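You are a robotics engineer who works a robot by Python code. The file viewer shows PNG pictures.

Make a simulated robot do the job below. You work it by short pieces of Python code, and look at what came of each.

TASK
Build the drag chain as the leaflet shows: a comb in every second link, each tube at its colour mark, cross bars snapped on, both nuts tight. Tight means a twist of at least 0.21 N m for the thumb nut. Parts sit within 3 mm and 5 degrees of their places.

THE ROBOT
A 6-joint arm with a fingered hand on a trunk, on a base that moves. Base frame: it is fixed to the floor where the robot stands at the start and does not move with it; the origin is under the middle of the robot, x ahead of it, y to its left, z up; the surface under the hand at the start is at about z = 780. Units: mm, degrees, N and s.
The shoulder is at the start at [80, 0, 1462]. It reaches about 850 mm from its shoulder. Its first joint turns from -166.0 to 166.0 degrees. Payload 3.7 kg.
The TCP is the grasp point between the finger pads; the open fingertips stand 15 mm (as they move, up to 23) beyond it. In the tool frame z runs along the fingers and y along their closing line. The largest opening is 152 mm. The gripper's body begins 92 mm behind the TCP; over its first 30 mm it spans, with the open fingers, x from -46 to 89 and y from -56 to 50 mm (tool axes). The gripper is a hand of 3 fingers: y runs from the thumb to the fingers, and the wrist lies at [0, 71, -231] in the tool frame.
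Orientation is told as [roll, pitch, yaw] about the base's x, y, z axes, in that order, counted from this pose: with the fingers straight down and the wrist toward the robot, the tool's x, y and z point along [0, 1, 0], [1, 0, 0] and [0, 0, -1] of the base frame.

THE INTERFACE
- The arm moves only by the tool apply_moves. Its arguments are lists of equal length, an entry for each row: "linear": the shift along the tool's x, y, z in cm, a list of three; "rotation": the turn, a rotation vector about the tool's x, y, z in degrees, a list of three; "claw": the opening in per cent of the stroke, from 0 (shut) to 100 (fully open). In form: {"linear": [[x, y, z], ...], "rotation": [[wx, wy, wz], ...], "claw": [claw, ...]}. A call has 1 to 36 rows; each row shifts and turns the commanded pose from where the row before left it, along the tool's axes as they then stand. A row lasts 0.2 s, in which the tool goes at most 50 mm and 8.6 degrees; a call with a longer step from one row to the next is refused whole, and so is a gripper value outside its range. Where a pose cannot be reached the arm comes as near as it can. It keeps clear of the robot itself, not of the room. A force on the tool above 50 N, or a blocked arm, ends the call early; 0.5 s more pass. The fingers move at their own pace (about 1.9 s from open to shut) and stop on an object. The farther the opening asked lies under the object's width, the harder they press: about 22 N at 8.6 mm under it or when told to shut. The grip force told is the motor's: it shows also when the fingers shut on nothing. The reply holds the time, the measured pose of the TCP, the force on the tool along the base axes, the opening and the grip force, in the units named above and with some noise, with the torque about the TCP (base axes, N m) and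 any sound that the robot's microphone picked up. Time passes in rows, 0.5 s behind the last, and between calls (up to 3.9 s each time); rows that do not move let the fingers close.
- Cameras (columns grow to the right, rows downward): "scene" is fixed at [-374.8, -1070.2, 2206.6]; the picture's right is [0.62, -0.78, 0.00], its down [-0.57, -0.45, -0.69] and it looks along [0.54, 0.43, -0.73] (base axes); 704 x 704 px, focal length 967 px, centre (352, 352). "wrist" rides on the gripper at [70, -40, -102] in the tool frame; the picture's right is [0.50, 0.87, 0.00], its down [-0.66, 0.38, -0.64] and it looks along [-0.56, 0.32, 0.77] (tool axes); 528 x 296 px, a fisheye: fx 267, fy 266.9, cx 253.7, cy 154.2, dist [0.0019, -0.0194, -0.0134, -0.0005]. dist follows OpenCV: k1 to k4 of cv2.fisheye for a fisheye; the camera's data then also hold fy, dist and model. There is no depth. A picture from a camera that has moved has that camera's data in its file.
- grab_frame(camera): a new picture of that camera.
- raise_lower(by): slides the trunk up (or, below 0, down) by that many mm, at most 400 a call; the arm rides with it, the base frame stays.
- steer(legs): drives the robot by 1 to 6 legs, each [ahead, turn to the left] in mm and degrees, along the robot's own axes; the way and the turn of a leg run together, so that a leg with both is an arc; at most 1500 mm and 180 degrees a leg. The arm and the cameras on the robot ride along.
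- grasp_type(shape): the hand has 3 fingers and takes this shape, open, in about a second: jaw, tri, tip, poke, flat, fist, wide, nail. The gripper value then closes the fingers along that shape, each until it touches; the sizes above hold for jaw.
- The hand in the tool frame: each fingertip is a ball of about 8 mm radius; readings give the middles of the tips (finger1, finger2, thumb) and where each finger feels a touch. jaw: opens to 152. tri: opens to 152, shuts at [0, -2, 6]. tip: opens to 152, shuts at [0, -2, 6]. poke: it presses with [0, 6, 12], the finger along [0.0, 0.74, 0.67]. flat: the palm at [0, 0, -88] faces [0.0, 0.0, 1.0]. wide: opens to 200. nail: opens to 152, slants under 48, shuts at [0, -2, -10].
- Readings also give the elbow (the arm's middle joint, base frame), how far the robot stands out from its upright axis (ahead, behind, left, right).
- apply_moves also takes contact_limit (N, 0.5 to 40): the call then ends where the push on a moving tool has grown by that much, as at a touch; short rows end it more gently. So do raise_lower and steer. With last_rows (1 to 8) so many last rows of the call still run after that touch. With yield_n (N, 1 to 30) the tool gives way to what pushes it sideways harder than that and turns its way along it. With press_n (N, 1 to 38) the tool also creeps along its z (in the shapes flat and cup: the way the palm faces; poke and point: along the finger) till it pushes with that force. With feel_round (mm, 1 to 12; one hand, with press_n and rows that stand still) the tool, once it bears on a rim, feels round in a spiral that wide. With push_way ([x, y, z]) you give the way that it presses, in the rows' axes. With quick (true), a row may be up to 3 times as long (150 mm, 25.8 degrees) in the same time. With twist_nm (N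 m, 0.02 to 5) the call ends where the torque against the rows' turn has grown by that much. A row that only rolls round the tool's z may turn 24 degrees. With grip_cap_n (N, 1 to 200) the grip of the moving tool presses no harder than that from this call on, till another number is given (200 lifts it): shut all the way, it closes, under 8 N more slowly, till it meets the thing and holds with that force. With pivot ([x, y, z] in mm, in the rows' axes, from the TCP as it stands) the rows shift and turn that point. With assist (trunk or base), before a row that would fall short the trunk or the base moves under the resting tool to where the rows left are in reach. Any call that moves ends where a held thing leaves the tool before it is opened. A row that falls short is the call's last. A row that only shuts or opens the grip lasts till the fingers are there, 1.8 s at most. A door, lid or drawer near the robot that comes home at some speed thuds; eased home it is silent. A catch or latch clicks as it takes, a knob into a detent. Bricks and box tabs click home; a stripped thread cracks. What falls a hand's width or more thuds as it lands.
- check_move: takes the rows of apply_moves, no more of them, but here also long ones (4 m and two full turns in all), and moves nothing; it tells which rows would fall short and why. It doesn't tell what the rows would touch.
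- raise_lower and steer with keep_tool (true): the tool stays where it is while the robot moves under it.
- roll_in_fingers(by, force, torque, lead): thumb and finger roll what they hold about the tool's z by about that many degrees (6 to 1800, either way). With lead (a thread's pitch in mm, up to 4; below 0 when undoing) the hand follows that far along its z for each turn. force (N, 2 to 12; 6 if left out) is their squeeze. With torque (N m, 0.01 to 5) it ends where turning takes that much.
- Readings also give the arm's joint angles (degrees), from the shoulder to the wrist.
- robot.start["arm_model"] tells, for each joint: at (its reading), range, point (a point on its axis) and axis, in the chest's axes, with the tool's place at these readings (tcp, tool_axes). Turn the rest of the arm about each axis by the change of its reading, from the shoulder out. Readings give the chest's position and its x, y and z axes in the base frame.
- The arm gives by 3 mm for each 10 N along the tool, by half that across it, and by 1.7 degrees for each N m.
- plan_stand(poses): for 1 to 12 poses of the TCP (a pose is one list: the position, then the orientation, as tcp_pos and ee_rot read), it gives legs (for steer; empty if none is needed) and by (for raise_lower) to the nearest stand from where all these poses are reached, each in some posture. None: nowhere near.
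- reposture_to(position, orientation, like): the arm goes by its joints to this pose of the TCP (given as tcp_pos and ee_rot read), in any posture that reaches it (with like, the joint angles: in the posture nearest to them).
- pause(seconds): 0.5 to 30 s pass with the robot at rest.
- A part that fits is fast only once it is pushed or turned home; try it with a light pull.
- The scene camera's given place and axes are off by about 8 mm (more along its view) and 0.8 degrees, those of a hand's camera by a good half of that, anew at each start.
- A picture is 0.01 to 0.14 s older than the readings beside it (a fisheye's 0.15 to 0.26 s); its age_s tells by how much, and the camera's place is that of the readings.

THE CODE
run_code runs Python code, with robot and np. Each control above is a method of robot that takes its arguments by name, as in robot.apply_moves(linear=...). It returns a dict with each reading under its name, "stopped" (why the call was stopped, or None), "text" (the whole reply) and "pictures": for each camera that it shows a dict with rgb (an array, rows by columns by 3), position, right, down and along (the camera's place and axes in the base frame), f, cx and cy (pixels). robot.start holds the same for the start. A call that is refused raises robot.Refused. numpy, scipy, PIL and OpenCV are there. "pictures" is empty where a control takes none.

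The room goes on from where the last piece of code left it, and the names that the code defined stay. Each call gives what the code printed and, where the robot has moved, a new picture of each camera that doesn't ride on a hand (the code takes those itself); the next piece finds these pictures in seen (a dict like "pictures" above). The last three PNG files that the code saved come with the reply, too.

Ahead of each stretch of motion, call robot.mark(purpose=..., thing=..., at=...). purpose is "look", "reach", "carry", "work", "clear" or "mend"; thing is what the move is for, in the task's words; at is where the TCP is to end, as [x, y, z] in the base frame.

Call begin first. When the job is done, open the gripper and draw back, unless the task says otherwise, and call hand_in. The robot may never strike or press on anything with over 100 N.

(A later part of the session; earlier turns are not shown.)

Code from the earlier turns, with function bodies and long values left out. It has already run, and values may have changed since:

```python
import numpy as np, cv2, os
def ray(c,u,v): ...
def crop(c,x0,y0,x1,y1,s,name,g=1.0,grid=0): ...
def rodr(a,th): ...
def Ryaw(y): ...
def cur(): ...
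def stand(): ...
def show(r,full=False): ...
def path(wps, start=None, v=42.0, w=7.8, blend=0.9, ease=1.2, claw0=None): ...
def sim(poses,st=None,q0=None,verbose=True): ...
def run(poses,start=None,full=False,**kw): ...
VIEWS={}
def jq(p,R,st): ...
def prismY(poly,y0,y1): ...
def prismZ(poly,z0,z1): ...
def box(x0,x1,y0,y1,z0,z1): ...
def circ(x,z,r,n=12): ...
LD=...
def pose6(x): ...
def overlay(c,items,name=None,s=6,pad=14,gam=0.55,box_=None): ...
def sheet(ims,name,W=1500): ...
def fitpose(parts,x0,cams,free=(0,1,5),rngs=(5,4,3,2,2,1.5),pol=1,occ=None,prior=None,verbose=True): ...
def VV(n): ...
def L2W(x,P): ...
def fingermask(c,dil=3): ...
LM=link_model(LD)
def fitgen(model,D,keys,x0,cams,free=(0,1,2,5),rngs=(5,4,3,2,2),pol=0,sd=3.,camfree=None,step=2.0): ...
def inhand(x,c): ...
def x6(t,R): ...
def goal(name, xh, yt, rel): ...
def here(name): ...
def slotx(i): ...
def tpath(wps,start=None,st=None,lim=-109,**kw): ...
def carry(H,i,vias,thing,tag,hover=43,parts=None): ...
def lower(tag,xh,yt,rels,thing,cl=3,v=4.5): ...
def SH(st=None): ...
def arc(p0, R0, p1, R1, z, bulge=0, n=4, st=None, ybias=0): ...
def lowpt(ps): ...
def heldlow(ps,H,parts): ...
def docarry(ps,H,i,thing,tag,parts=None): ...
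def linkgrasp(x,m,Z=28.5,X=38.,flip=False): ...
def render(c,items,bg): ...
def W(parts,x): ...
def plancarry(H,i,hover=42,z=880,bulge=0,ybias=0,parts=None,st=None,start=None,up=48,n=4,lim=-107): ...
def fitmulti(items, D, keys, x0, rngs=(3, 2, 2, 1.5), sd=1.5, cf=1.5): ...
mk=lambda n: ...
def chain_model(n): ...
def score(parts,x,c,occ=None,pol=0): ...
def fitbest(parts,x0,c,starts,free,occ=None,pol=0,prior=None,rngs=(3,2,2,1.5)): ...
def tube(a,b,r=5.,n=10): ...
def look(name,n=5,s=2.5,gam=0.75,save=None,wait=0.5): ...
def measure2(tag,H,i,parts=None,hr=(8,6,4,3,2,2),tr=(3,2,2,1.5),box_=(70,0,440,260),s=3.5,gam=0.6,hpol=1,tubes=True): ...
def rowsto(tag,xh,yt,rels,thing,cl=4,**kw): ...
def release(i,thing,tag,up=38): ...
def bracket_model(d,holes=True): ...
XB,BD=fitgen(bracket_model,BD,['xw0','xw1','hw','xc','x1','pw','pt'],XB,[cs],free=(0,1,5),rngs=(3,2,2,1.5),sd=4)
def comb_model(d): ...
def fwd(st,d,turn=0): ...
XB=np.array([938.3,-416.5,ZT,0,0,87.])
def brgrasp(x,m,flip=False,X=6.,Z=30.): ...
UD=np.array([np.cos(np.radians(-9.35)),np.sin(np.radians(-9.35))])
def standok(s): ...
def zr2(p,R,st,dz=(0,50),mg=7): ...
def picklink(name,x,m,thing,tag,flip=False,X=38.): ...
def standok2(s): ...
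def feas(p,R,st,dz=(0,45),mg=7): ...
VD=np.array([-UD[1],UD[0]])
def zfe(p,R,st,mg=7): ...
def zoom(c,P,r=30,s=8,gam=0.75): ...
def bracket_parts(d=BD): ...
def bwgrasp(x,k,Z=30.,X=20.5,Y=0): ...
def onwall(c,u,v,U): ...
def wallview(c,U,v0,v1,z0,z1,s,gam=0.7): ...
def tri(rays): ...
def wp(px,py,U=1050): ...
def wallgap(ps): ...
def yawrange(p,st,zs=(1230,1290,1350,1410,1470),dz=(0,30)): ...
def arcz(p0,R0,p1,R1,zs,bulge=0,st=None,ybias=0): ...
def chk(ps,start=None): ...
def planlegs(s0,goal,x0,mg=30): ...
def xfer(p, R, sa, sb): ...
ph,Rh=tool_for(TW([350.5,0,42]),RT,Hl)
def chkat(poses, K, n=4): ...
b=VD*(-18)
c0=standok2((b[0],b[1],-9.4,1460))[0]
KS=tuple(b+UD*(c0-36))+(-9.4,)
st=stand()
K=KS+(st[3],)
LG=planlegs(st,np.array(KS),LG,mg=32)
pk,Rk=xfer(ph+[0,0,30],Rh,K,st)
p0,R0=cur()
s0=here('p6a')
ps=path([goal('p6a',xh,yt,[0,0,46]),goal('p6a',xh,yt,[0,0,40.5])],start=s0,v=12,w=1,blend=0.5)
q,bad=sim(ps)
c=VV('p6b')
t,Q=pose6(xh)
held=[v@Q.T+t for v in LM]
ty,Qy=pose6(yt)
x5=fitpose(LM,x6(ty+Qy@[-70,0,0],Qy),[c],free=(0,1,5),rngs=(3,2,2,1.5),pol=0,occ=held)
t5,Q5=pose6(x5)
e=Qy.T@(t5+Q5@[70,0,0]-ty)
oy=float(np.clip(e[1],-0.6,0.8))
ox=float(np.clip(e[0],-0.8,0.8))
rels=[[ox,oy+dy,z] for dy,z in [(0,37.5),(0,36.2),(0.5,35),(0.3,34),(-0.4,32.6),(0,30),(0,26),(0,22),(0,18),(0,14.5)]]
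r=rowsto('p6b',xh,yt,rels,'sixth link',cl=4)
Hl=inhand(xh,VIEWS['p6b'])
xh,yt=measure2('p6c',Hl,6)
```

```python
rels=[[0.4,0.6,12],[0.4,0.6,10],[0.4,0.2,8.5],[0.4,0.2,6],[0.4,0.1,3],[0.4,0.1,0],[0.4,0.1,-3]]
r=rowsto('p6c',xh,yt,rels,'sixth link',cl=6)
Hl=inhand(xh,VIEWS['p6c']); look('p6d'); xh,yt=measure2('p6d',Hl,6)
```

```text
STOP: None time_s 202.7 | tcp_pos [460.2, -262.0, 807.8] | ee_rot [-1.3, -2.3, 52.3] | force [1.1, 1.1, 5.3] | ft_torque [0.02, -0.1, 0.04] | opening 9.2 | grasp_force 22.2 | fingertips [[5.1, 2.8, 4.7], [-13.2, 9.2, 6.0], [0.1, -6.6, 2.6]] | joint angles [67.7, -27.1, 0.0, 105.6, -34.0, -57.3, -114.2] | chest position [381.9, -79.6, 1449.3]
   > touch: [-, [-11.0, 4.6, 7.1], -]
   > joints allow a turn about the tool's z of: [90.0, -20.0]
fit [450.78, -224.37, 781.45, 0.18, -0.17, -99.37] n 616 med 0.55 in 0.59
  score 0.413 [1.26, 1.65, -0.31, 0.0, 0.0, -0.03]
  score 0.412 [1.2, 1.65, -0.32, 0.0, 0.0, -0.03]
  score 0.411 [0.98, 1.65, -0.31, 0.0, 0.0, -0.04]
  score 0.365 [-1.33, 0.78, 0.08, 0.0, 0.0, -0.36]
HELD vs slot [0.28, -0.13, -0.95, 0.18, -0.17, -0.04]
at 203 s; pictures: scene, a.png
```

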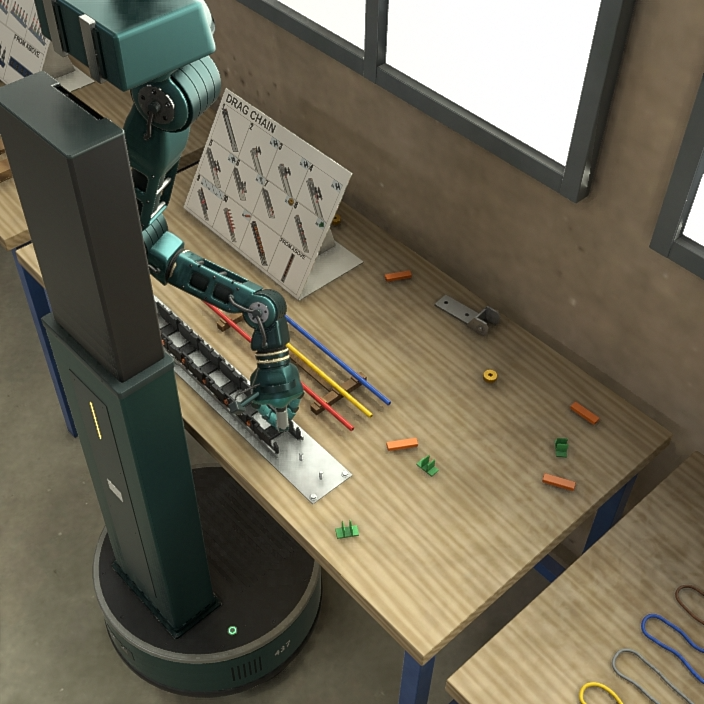

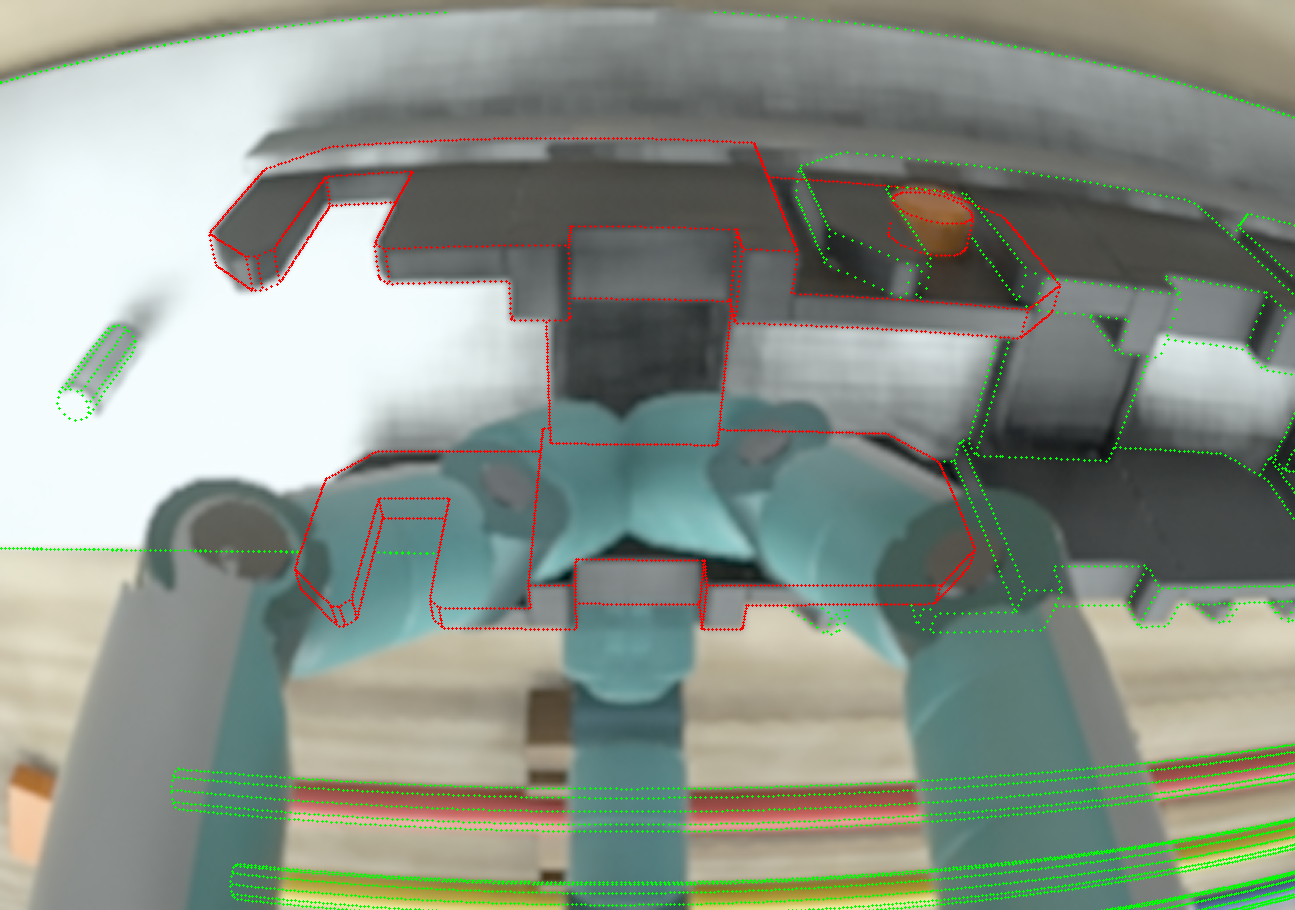

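```python
x6_=release(6,'sixth link','r6')
cS=VV('S9'); cS['mask']=fingermask(cS)
cs=[cS]
for k in ['c3','b1','d1']:
    c=VV(k); c['mask']=fingermask(c); cs.append(c)
def holes(d,z=None):
    z=d['pt'] if z is None else z
    return [prismZ(circ(d[k],0,d['hr']),z-0.6,z+0.3) for k in ('h1','h2')]
BP=bracket_model(BD)+holes(BD)
sheet([overlay(c,[(BP,pose6(XB))],None,s=7 if i==0 else 5) for i,c in enumerate(cs)],'b.png',W=1600)
```

```text
STOP: None time_s 204.7 | tcp_pos [460.1, -262.0, 807.8] | ee_rot [-1.2, -2.4, 52.3] | force [-0.3, -0.5, -0.3] | ft_torque [0.0, 0.0, -0.01] | opening 35.6 | grasp_force 0.1 | fingertips [[23.8, 13.6, 6.7], [-22.0, 13.1, 6.2], [-0.5, -25.8, 6.2]] | joint angles [67.7, -27.1, 0.0, 105.6, -33.9, -57.5, -114.3] | chest position [382.1, -79.9, 1449.1]
   > mean force: [-0.12, 0.08, 0.06]
   > joints allow a turn about the tool's z of: [90.0, -20.0]
STOP: None time_s 205.9 | tcp_pos [459.5, -262.2, 843.5] | ee_rot [-1.3, -2.4, 52.3] | force [-1.1, -0.2, 1.1] | ft_torque [-0.01, 0.02, 0.01] | opening 35.2 | grasp_force 0.0 | fingertips [[23.8, 13.6, 6.7], [-22.0, 13.1, 6.2], [-0.5, -25.8, 6.2]] | joint angles [67.8, -28.7, 0.0, 114.5, -31.7, -63.5, -118.8] | chest position [382.2, -80.0, 1449.1]
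   > joints allow a turn about the tool's z of: [70.0, -30.0]
fit [450.16, -224.04, 781.54, 0.09, -0.04, -99.22] n 628 med 0.41 in 0.71
link 6 vs nominal [1.32, 0.85, -0.96, 0.09, -0.04, 0.18]
at 206 s; pictures: scene, a.png, b.png
```

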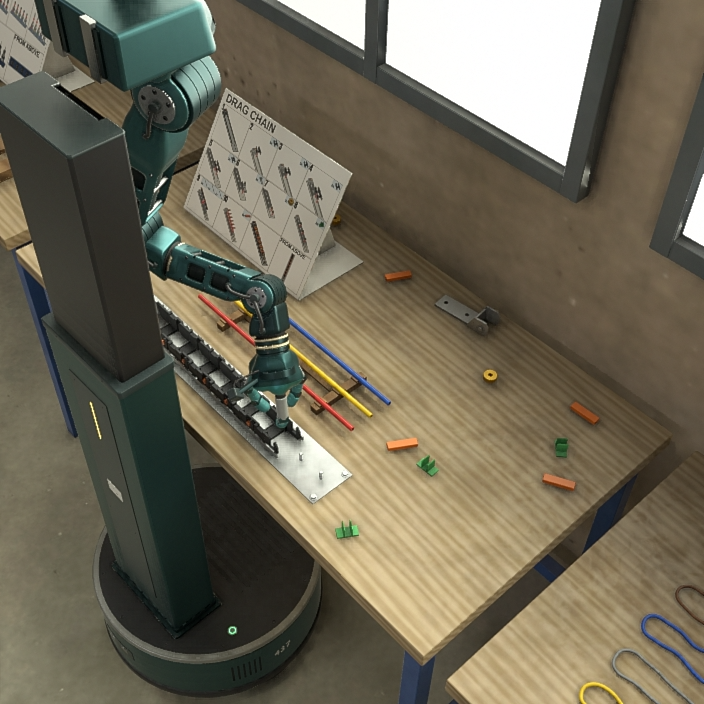

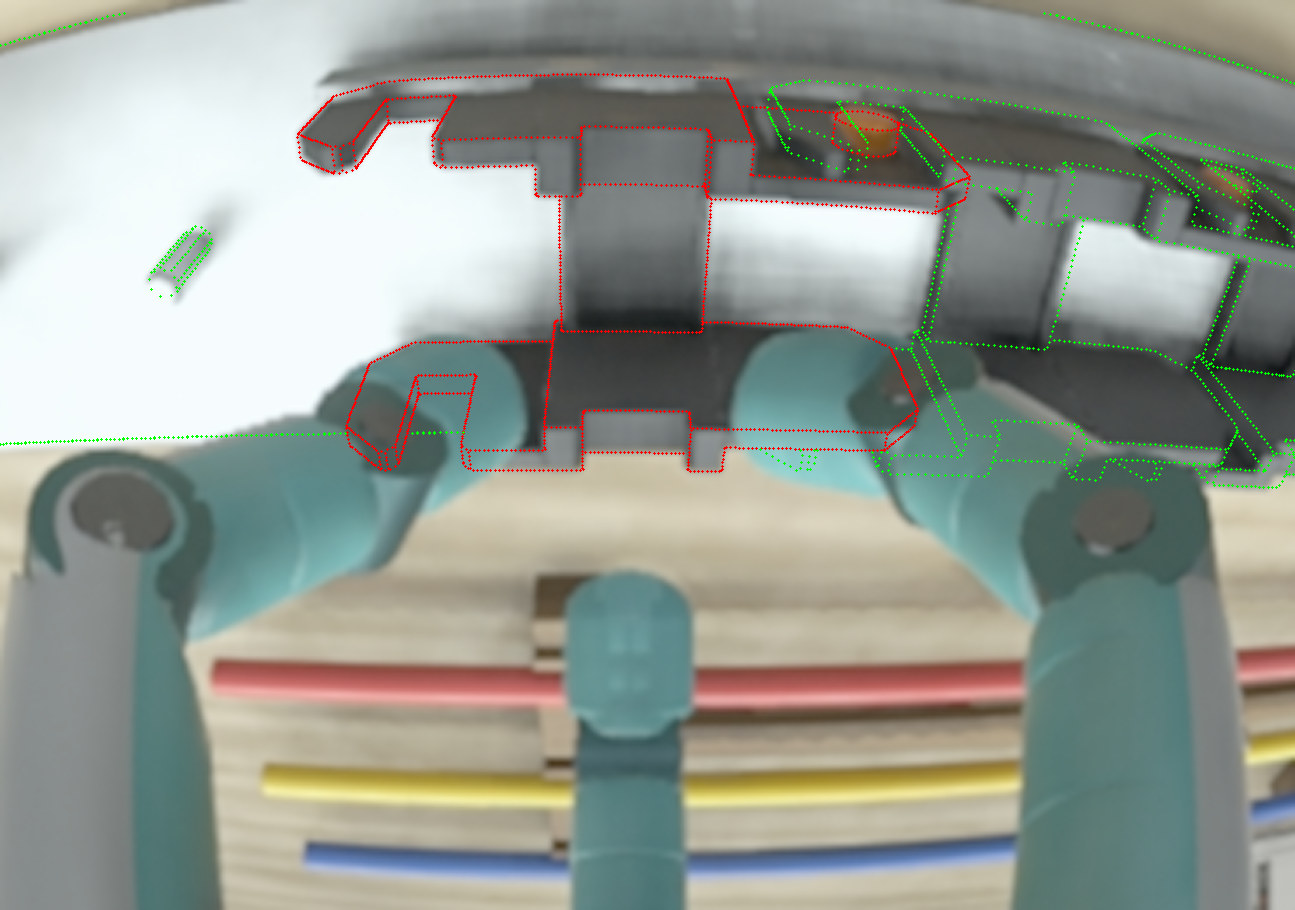

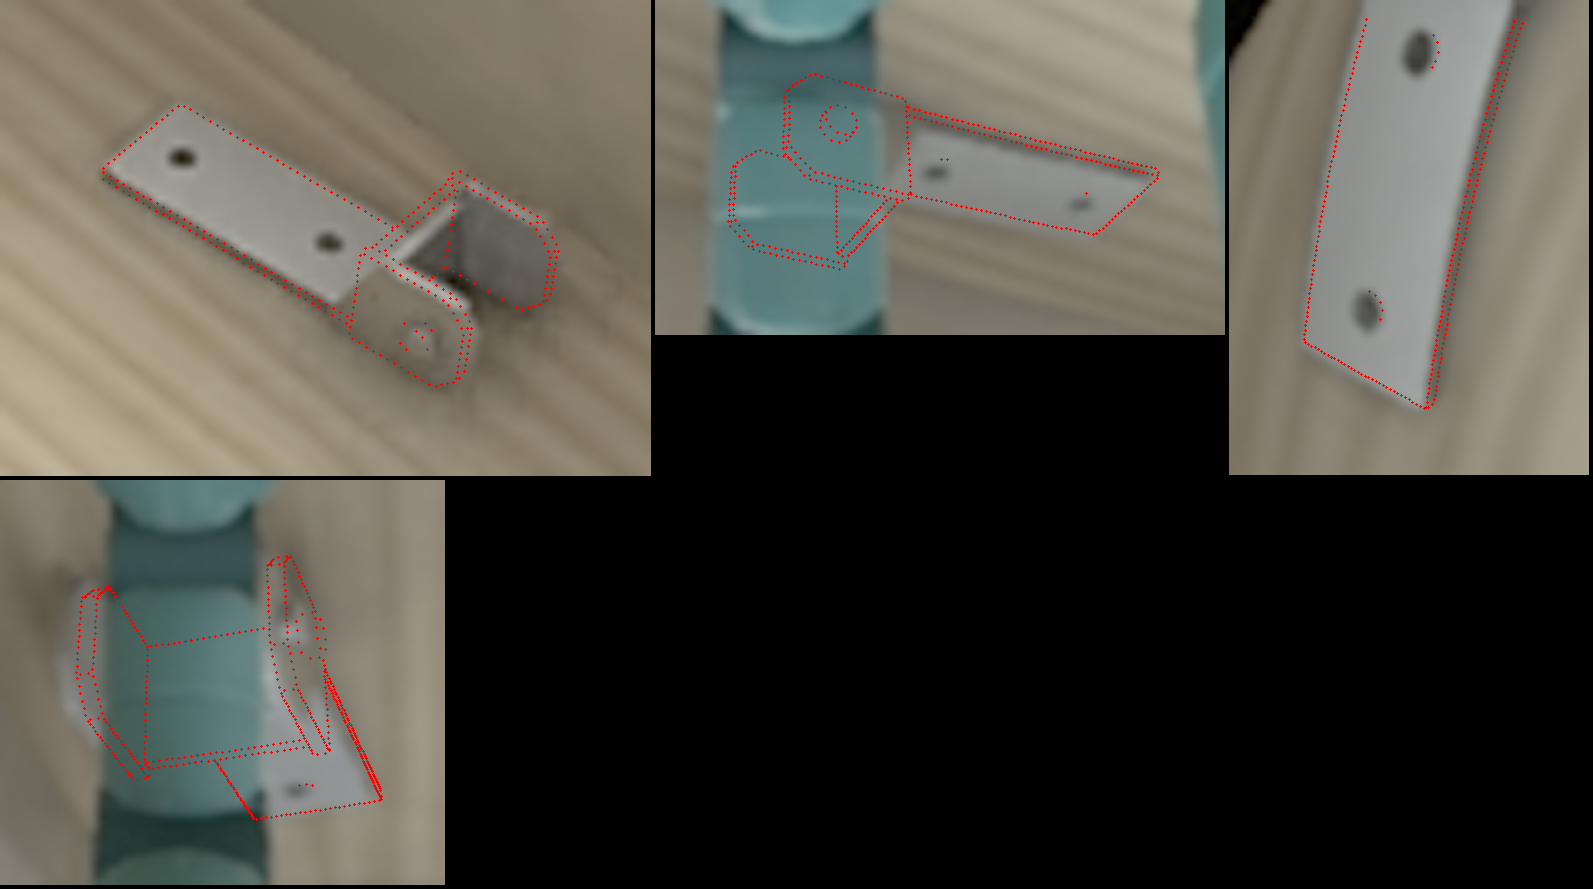

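```python
st=stand(); p0,R0=cur(); pg,Rg=bwgrasp(XB,1,Z=26.); print(pg,zfe(pg,Rg,st,mg=5), [jq(pg,Rg,st[:3]+(z,)) for z in (1260,1280,1300)])
DZ=st[3]-1275; U3=np.r_[UD,0]
pm=pg+[0,0,75+DZ]-U3*55
for bul,yb,zs in [(-40,0.35,[875,885,900,940,1000]),(0,0.35,[872,885,900,940,1000]),(-40,0.1,[872,885,900,940,1000])]:
    ps=tpath(arcz(p0,R0,pm,Rg,zs,bul,ybias=yb)+[(pm,Rg,24)],lim=-107,w=8.2); q,bad=sim(ps); print('low',lowpt(ps),'wall',wallgap(ps)); chk(ps)
print(wallgap([(pg,Rg,24)]))
```

```text
[ 939.4 -396.   805. ] (1230, 1290) [([31, 46, 48, 37, -79, 112], 36), ([31, 47, 43, 38, -75, 108], 40), ([31, 48, 35, 39, -70, 105], 33)]
lean max 37
rows 30 margin 3 maxdq 12 leaflet 241 armlow 1038 end [34.0, 38.0, 78.0, 37.0, -98.0, 122.0]  
low 829.5127746297269 wall 25.68023218039218
every row is in reach
fingertips at the last pose, as now bent (base frame): [[884.0, -416.0, 1049.0], [864.0, -375.0, 1049.0], [909.0, -378.0, 1049.0]]
lean max 36
rows 30 margin 4 maxdq 11 leaflet 255 armlow 1038 end [34.0, 38.0, 78.0, 37.0, -98.0, 122.0]  
low 829.291262652738 wall 25.68023218037797
every row is in reach
fingertips at the last pose, as now bent (base frame): [[884.0, -416.0, 1049.0], [863.0, -375.0, 1049.0], [909.0, -378.0, 1049.0]]
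lean max 39
rows 30 margin 2 maxdq 11 leaflet 235 armlow 1038 end [34.0, 38.0, 78.0, 37.0, -98.0, 122.0]  
low 829.7884706595235 wall 25.68023218044209
every row is in reach
fingertips at the last pose, as now bent (base frame): [[884.0, -415.0, 1049.0], [864.0, -374.0, 1049.0], [909.0, -377.0, 1049.0]]
7.680232180405483
at 206 s; pictures: scene
```

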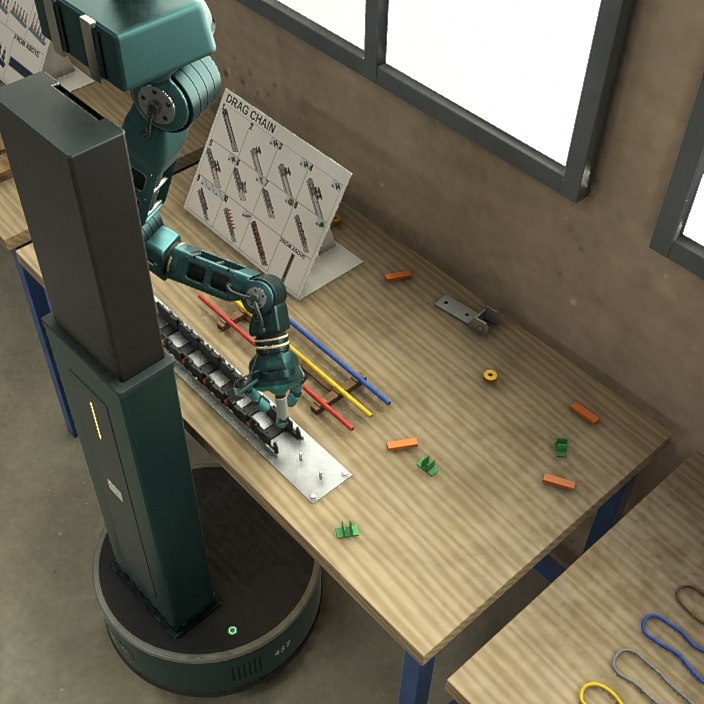

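```python
def bwgrasp(x,k,Z=26.,X=20.5,Y=0,tilt=-7.):
    t,Q=pose6(x); return L2W(x,[X,Y,Z]),rodr(Q[:,0],np.radians(tilt))@Ryaw(x[5]+120*k)
pg,Rg=bwgrasp(XB,1); print('wall',wallgap([(pg,Rg,24)]),jq(pg,Rg,st[:3]+(1280,)),jq(pg+[0,0,50],Rg,st[:3]+(1280,)))
b2=bwgrasp(slotx(7),1); print('place',zfe(*b2,st),jq(*b2,st))
DZ=st[3]-1290; pm=pg+[0,0,75+DZ]-U3*50
ps=tpath(arcz(p0,R0,pm,Rg,[872,882,897,935,995],-10,ybias=0.35)+[(pm,Rg,24)],lim=-106,w=8.2); q,bad=sim(ps); print('low',lowpt(ps),'wall',wallgap(ps)); chk(ps); assert not bad and wallgap(ps)>20 and wallgap([(pg,Rg,24)])>15
robot.mark(purpose='reach',thing='end bracket',at=pg.round(1).tolist())
r=run(ps); assert not r['stopped']
r=show(robot.raise_lower(by=-float(DZ)))
ps=path([(pg+[0,0,48],Rg)],v=20); q,bad=sim(ps); assert not bad
r=run(ps); look('k1')
x=fitpose(BP,XB,[VV('k1')],free=(0,1,5),rngs=(10,8,6,4,3,2,2),pol=0); overlay(VV('k1'),[(BP,pose6(x))],'a.png',s=3,box_=(0,0,528,296))
```

```text
wall 21.31504664089698 ([33, 41, 53, 42, -75, 106], 40) ([33, 41, 63, 41, -83, 113], 32)
place (1350, 1470) ([64, -13, 93, -46, -84, -87], 30)
lean max 37
rows 30 margin 5 maxdq 11 leaflet 250 armlow 1038 end [36.0, 34.0, 81.0, 42.0, -92.0, 118.0]  
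low 829.286387017589 wall 34.31504664093154
every row is in reach
fingertips at the last pose, as now bent (base frame): [[890.0, -416.0, 1034.0], [870.0, -375.0, 1031.0], [914.0, -378.0, 1037.0]]
STOP: None time_s 212.9 | tcp_pos [889.5, -390.0, 1039.2] | ee_rot [3.2, 6.2, -152.9] | force [-0.2, -0.1, -0.6] | ft_torque [-0.01, 0.02, 0.01] | opening 35.2 | grasp_force 0.1 | fingertips [[23.8, 13.6, 6.7], [-22.0, 13.1, 6.2], [-0.5, -25.8, 6.2]] | joint angles [36.6, 34.0, 0.0, 80.4, 42.2, -92.3, 117.8] | chest position [382.1, -80.1, 1449.1]
   > joints allow a turn about the tool's z of: [50.0, -40.0]
STOP: None time_s 215.3 | tcp_pos [890.6, -391.1, 881.4] | ee_rot [3.4, 6.3, -152.8] | force [-0.4, -0.2, -0.9] | ft_torque [0.03, 0.02, 0.0] | opening 35.2 | grasp_force 0.0 | fingertips [[23.8, 13.6, 6.7], [-22.0, 13.1, 6.2], [-0.5, -25.8, 6.2]] | joint angles [36.6, 34.0, 0.0, 80.5, 42.2, -92.4, 117.7] | chest position [382.7, -78.4, 1289.1]
rows 5 margin 24 maxdq 5 leaflet 217 armlow 961 end [33.0, 41.0, 61.0, 41.0, -81.0, 112.0]  
STOP: None time_s 216.8 | tcp_pos [938.8, -393.5, 852.0] | ee_rot [3.3, 6.1, -152.8] | force [0.5, 0.6, 0.0] | ft_torque [0.03, -0.04, 0.0] | opening 35.2 | grasp_force 0.1 | fingertips [[23.8, 13.6, 6.7], [-22.0, 13.1, 6.2], [-0.5, -25.8, 6.2]] | joint angles [33.1, 40.5, 0.0, 61.7, 41.4, -81.0, 112.0] | chest position [382.9, -78.6, 1289.1]
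   > joints allow a turn about the tool's z of: [50.0, -50.0]
fit [939.72, -416.81, 779.0, 0.0, 0.0, 88.12] n 303 med 0.45 in 0.68
at 217 s; pictures: scene, a.png
```

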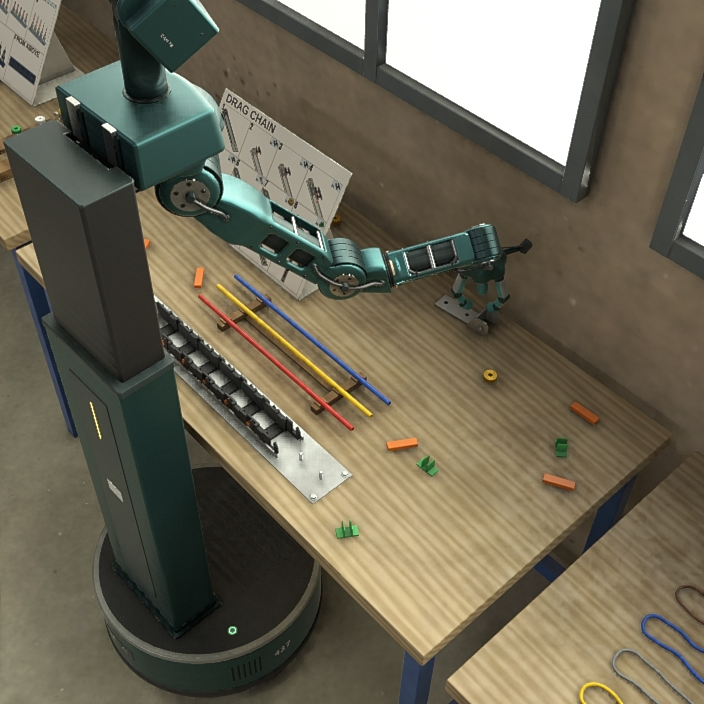

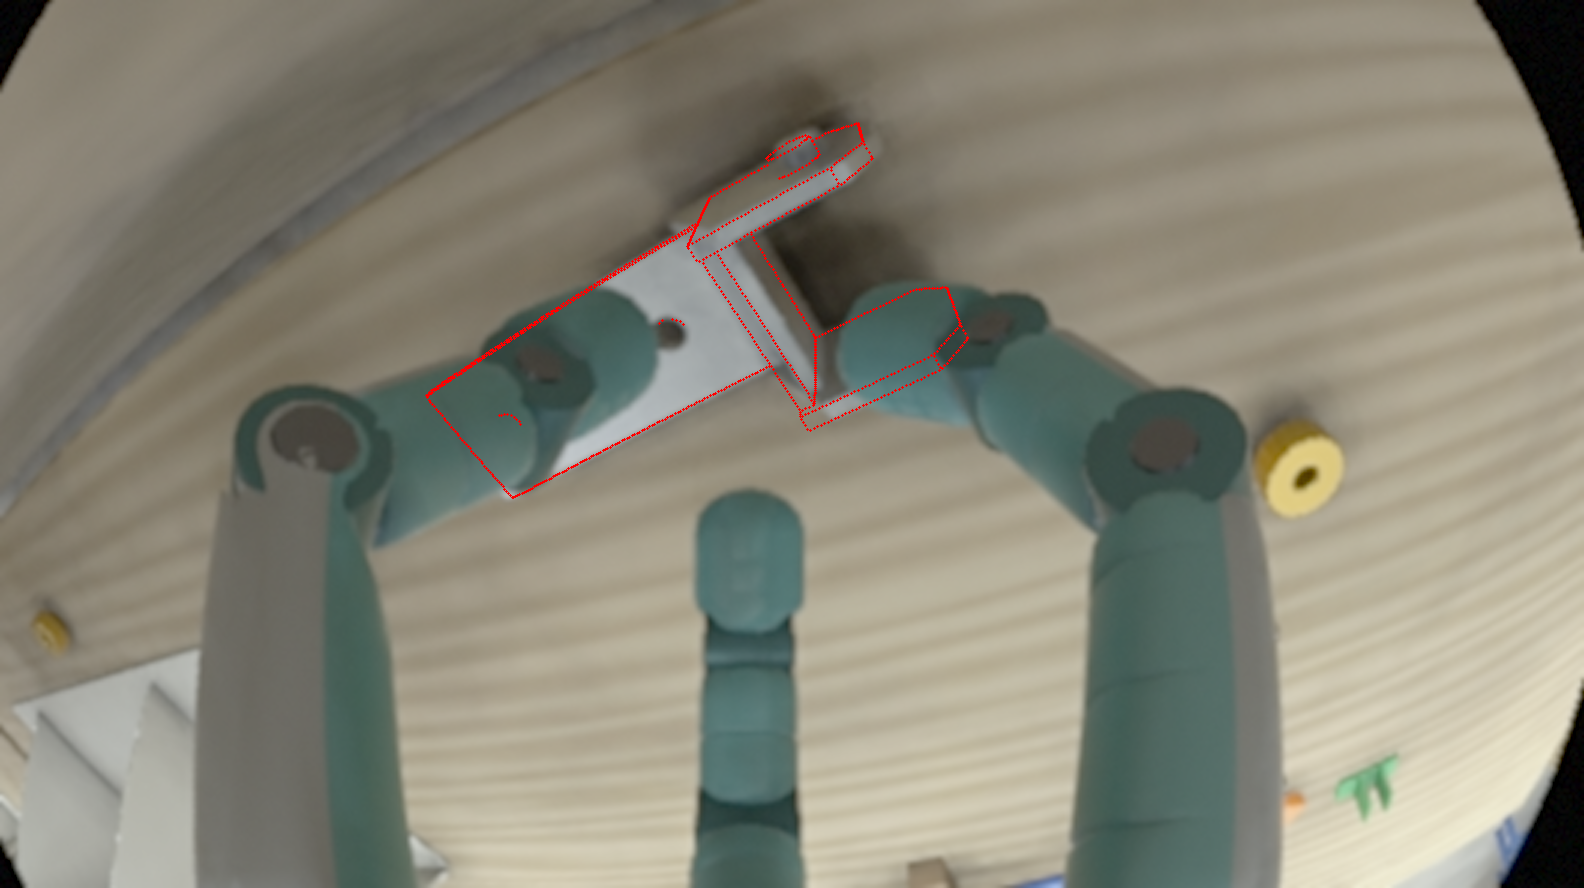

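```python
c=VV('k1'); crop(c,195,25,335,165,10,'a.png',g=0.9,grid=10)
crop(VV('S9'),455,295,505,345,20,'b.png',g=0.9,grid=10)
print(LD)
```

```text
{'P': np.float64(69.89427801212993), 'H': np.float64(35.52141704164074), 'wi': np.float64(19.99542143738204), 'wc': np.float64(23.814412366795594), 'wk': np.float64(24.677418226298176), 'wo': np.float64(28.821228188793736), 'xa': np.float64(20.290695398787648), 'xb': np.float64(49.95496128812914), 'n0': np.float64(26.080943161913428), 'n1': np.float64(43.725060374053065), 'hn': np.float64(30.59757739344104), 'xe': np.float64(14.565342413990193), 'ch': np.float64(7.3741944710146115), 'sw': np.float64(5.68368470029861), 'sz': np.float64(12.17369054517097), 'xo': np.float64(15.773322445904112), 'rp': np.float64(5.134907854332867), 'zp': np.float64(17.936264209948675), 'yp': np.float64(28.12387719742026), 'f0': np.float64(21.976366970176436), 'f1': np.float64(48.50983113262058), 'fh': np.float64(4.21190382630871), 'sc': 1.5}
at 217 s; pictures: a.png, b.png
```

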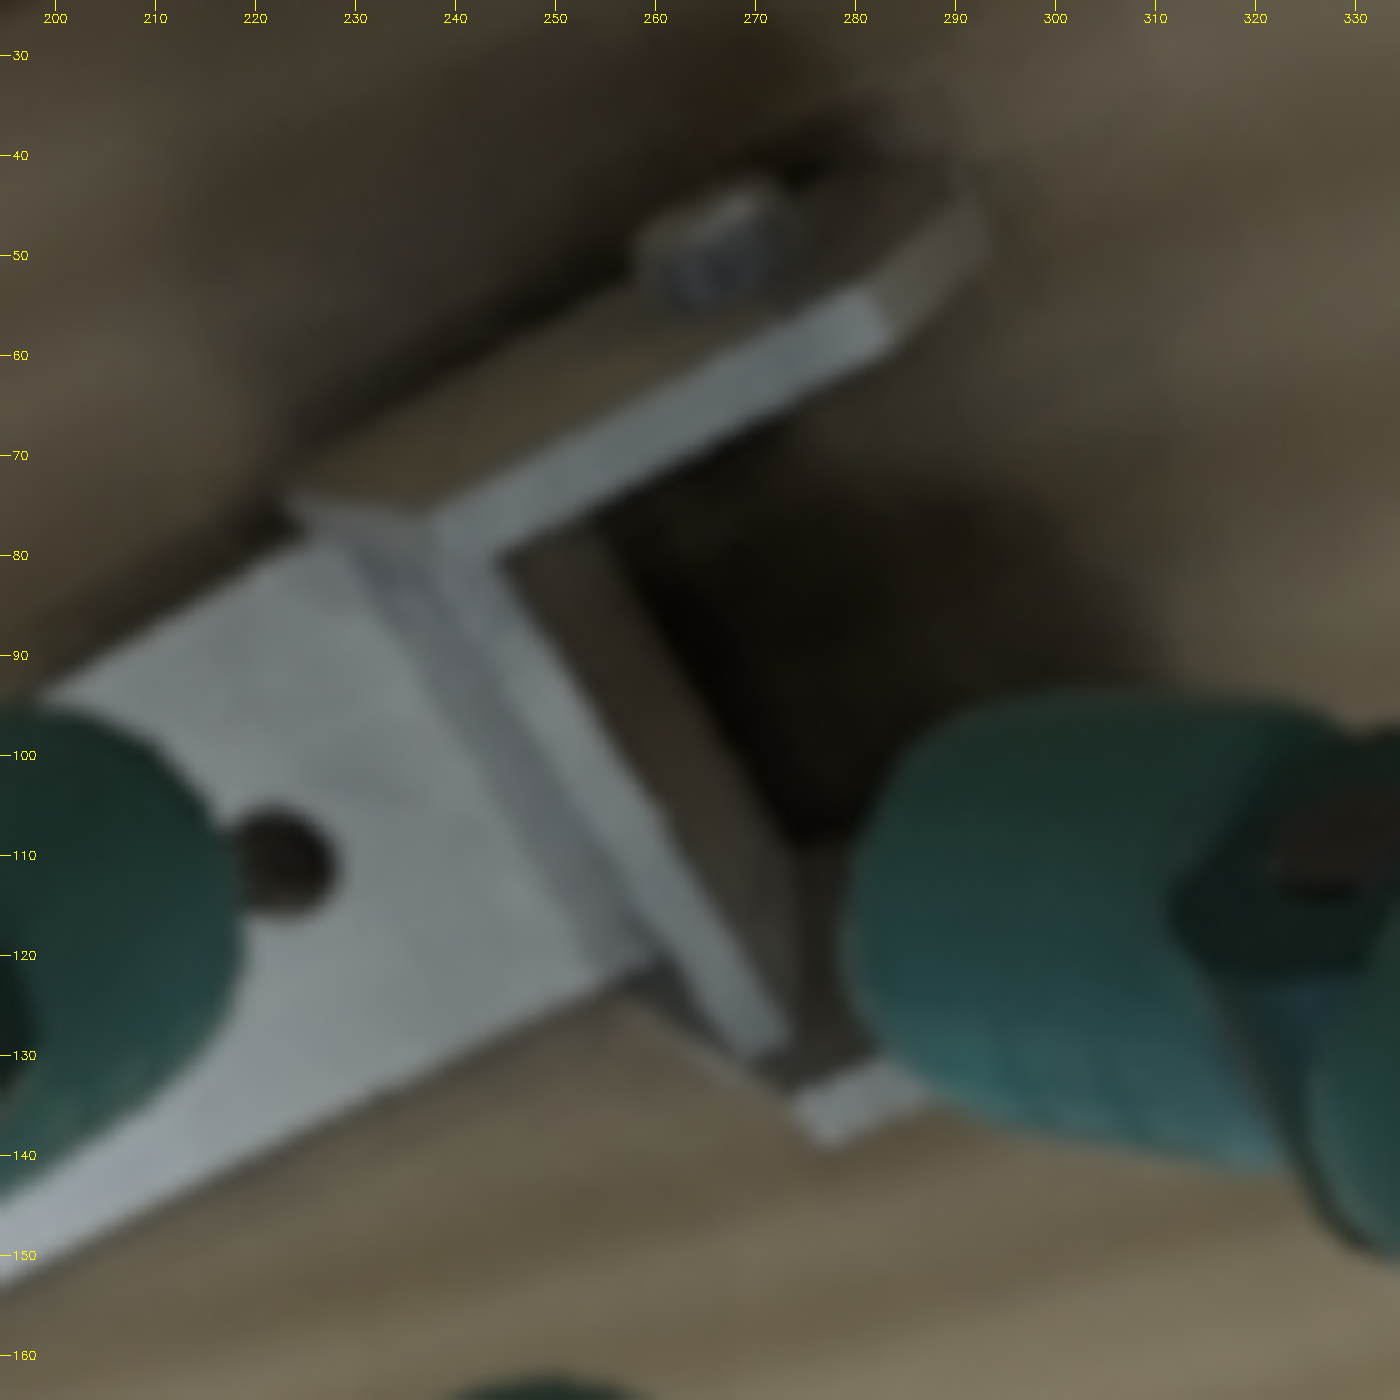

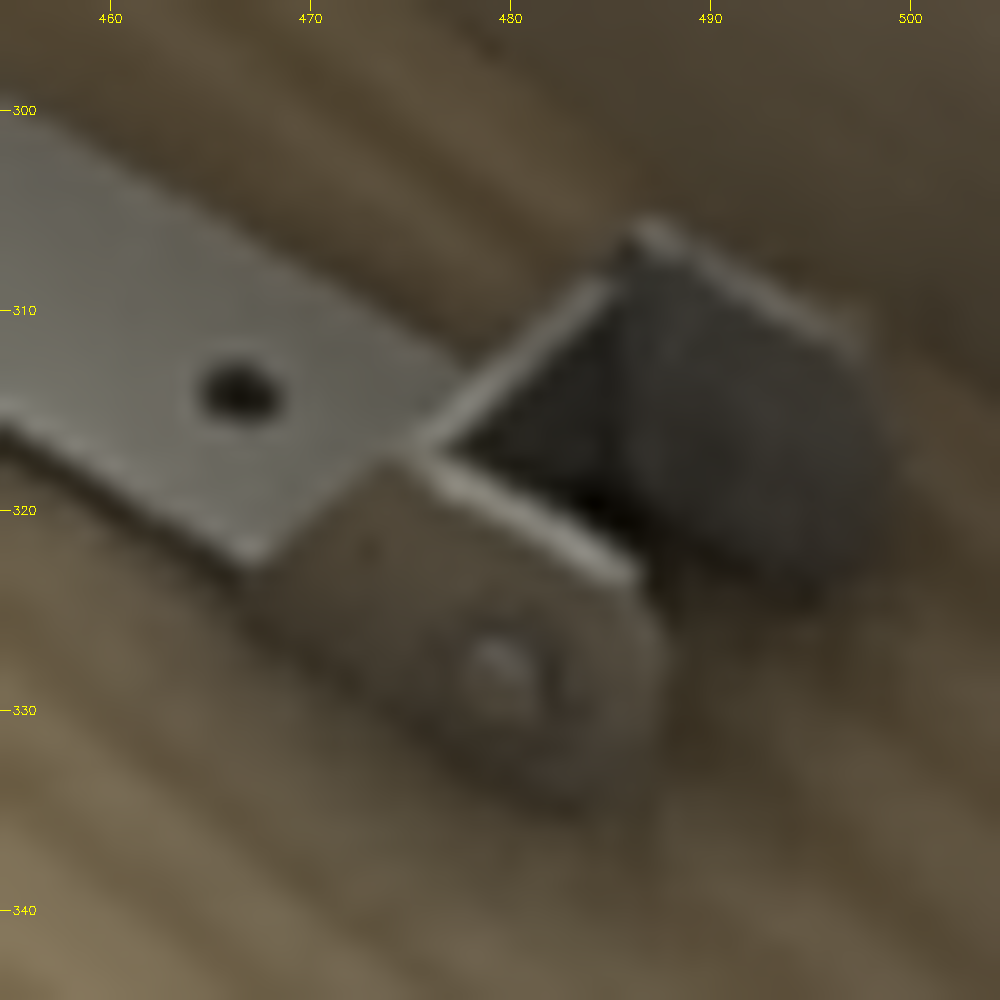

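```python
def onplane(c,u,v,x,ax,val):
    t,Q=pose6(x); o=Q.T@(np.array(c['position'])-t); d=Q.T@ray(c,u,v); return o+d*(val-o[ax])/d[ax]
c=VV('k1'); xk=x.copy()
for nm,u,v,ax,val in [('near top rear',237,76.5,2,35.5),('near top front',280,53.5,2,35.5),('far top rear in',273.5,135,2,35.5),('far top rear out',277.5,139.5,2,35.5),('wall top rear',268,131.5,1,20),('wall top front',273.5,128.5,1,20),('wall bot in',274,109,2,0),('wall out bot far',254,122.5,2,3),('wall out bot near',228,78.5,2,3),('cheek bot',222,73.5,2,3),('hole',222,111,2,3)]:
    print(nm,onplane(c,u,v,xk,ax,val).round(1))
def bracket_model(d):
    H=d['H'];xe=d['xe'];ch=d['ch'];L=LD;out=[]
    for s in (1,-1):
        out+=[prismY([(-xe+ch,0),(d['xb'],0),(d['xb'],d['pt']),(d['xc'],H),(-xe+ch,H),(-xe,H-ch),(-xe,ch)],s*d['wi'],s*d['wc']),prismY(circ(0,L['zp'],L['rp']),s*d['wc'],s*d['yp'])]
    out+=[prismY([(d['xw0'],0),(d['xw2'],0),(d['xw2'],d['pt']),(d['xw1'],d['hw']),(d['xw0'],d['hw'])],-d['wi'],d['wi']),box(d['xw2'],d['x1'],-d['pw'],d['pw'],0,d['pt'])]
    return out
BD.update(H=35.5,xe=15.,ch=7.5,wi=20.,wc=23.8,yp=28.1,xb=31.,xc=20.,xw0=17.,xw1=20.5,xw2=30.,hw=30.5,x1=123.,pw=20.,pt=3.)
c['mask']=fingermask(c); cS=VV('S9'); cS['mask']=fingermask(cS)
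xk,BD=fitgen(bracket_model,BD,['xe','ch','xb','xc','xw0','xw1','xw2','hw','x1','pw','pt','H'],xk,[c,cS],free=(0,1,5),rngs=(4,3,2,2,1.5),sd=2.,camfree=1.5,step=1.2)
BP=bracket_model(BD)
sheet([overlay(c,[(BP,pose6(xk))],None,s=7,gam=0.7),overlay(cS,[(BP,pose6(xk))],None,s=7,gam=0.7)],'a.png',W=1900)
```

```text
near top rear [ 18.1 -24.   35.5]
near top front [ -9.6 -23.8  35.5]
far top rear in [18.7 19.9 35.5]
far top rear out [18.  24.  35.5]
wall top rear [22.9 20.  27.3]
wall top front [18.8 20.  26.8]
wall bot in [17.5 18.6  0. ]
wall out bot far [35.5 20.   3. ]
wall out bot near [ 33.3 -19.1   3. ]
cheek bot [ 34.9 -24.4   3. ]
hole [51.3 -0.1  3. ]
pose [939.05, -418.06, 779.0, 0.0, 0.0, 87.79] {'xw0': 19.9, 'xw1': 23.8, 'hw': 26.3, 'xc': 20.2, 'x1': 124.4, 'pw': 19.8, 'pt': 2.3, 'h1': 50.0, 'h2': 106.0, 'hr': 3.9, 'H': 33.0, 'xe': 14.6, 'ch': 6.9, 'wi': 20.0, 'wc': 23.8, 'yp': 28.1, 'xb': 34.5, 'xw2': 30.0} [[-0.0, -1.4, 3.3, -0.3, -0.1, 0.1], [-0.1, 0.0, -0.3, -0.1, -0.0, -0.2]]
at 217 s; pictures: a.png
```

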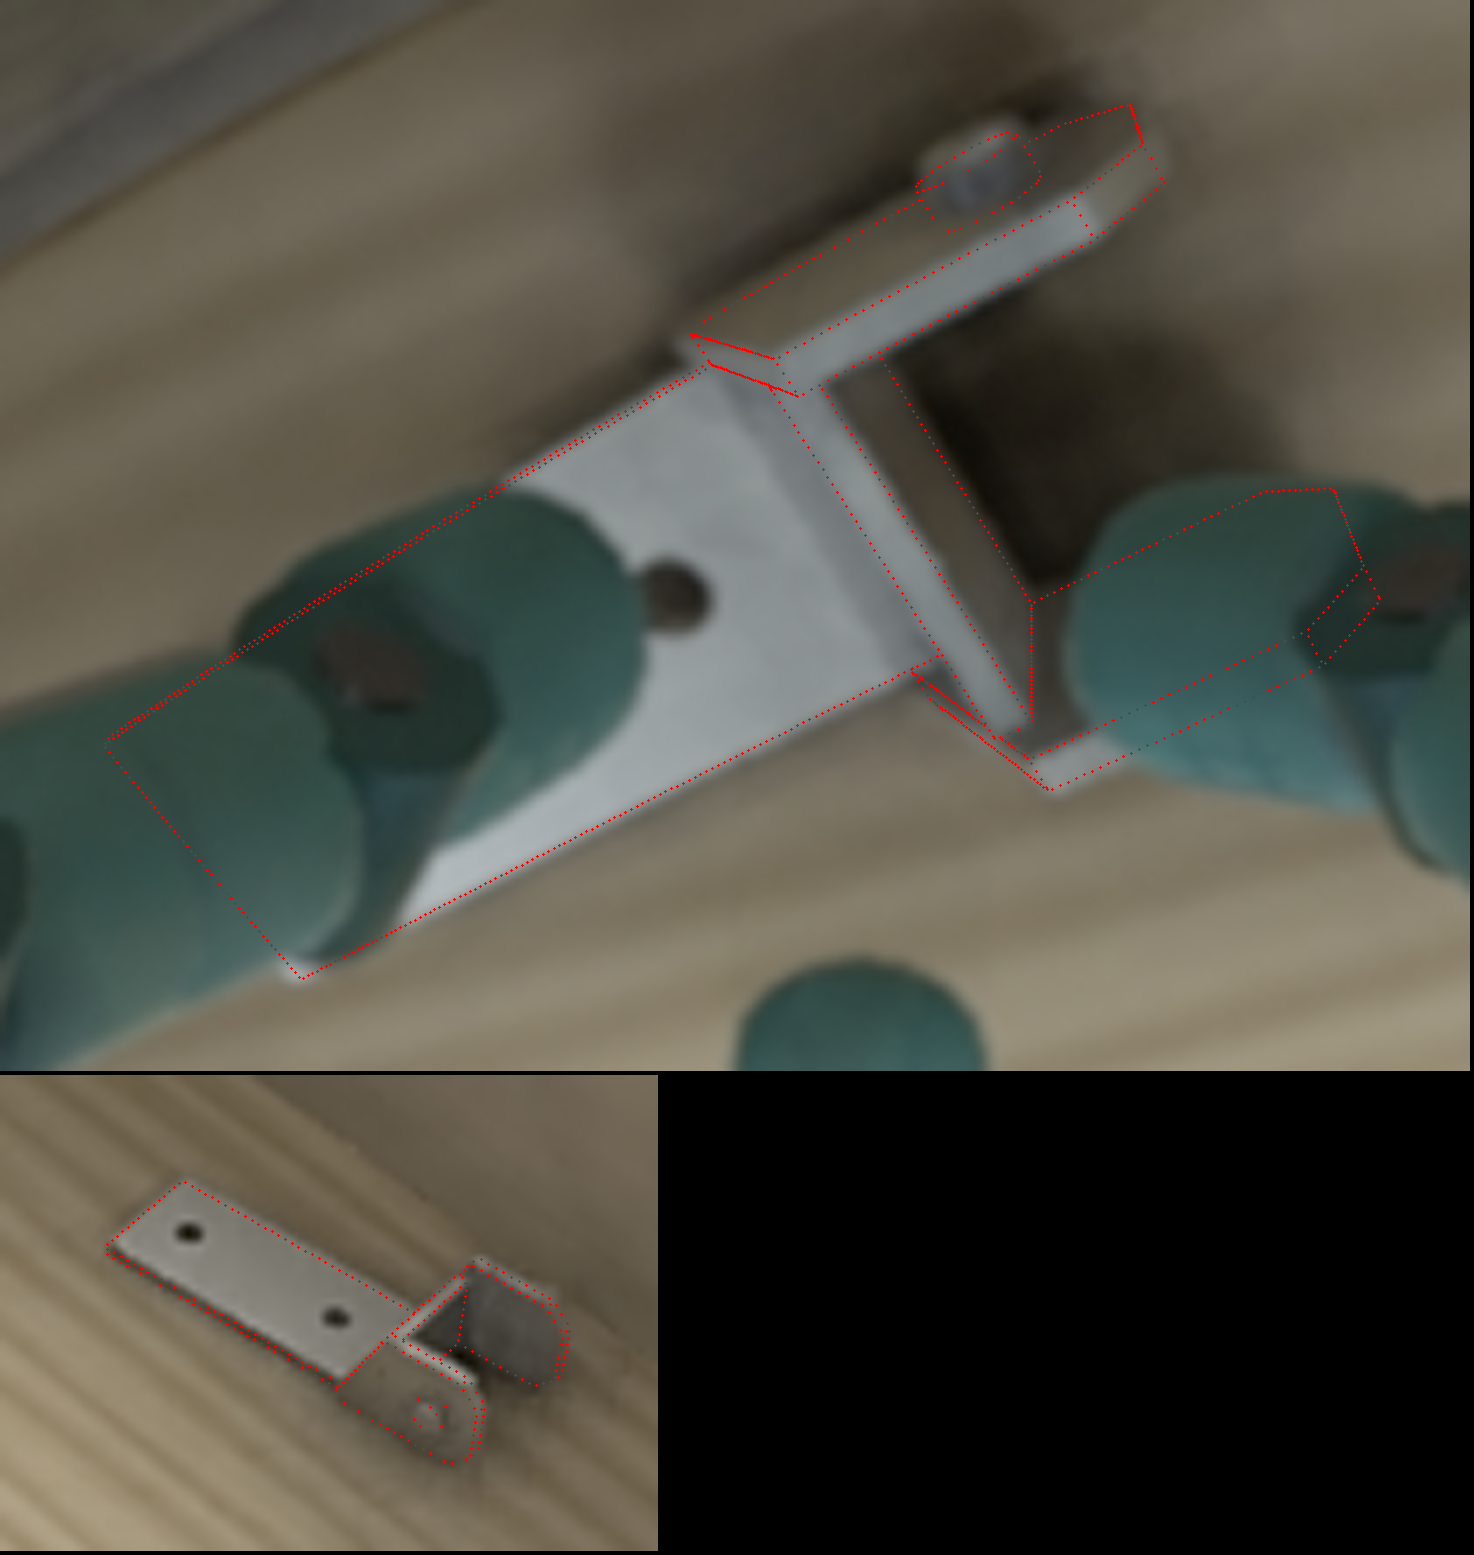

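```python
def bracket_model(d):
    H=d['H'];xe=d['xe'];ch=d['ch'];L=LD;out=[]
    for s in (1,-1):
        out+=[prismY([(-xe+ch,0),(d['xb'],0),(d['xb'],d['pt']),(d['xc'],H),(-xe+ch,H),(-xe,H-ch),(-xe,ch)],s*d['wi'],s*d['wc']),prismY(circ(0,L['zp'],d['rp']),s*d['wc'],s*d['yp'])]
    out+=[box(d['xw0'],d['xw1'],-d['wi'],d['wi'],0,d['hw']),box(d['xw1'],d['x1'],-d['pw'],d['pw'],0,d['pt'])]
    return out
BD.update(H=35.5,xe=14.6,ch=7.4,xb=35.,xc=20.,xw0=19.8,xw1=23.8,hw=28.,x1=124.,pw=20.,pt=3.,rp=5.1)
xk0=xk.copy(); xk0[2]=778.5
xk,BD=fitgen(bracket_model,BD,['xb','xc','xw0','xw1','hw','x1','pt','yp'],xk0,[c],free=(0,1,2,3,4,5),rngs=(3,2,2,1.5,1.5),sd=1.,step=1.2)
BP=bracket_model(BD)
overlay(c,[(BP,pose6(xk))],'a.png',s=7,gam=0.7); print(onplane(c,222.3,111,xk,2,BD['pt']))
```

```text
pose [940.03, -419.53, 779.76, -0.22, 0.92, 88.23] {'xw0': 20.7, 'xw1': 24.6, 'hw': 26.4, 'xc': 20.0, 'x1': 124.0, 'pw': 20.0, 'pt': 4.2, 'h1': 50.0, 'h2': 106.0, 'hr': 3.9, 'H': 35.5, 'xe': 14.6, 'ch': 7.4, 'wi': 20.0, 'wc': 23.8, 'yp': 28.1, 'xb': 35.3, 'xw2': 30.0, 'rp': 5.1} 
[53.3 -0.   4.2]
at 217 s; pictures: a.png
```

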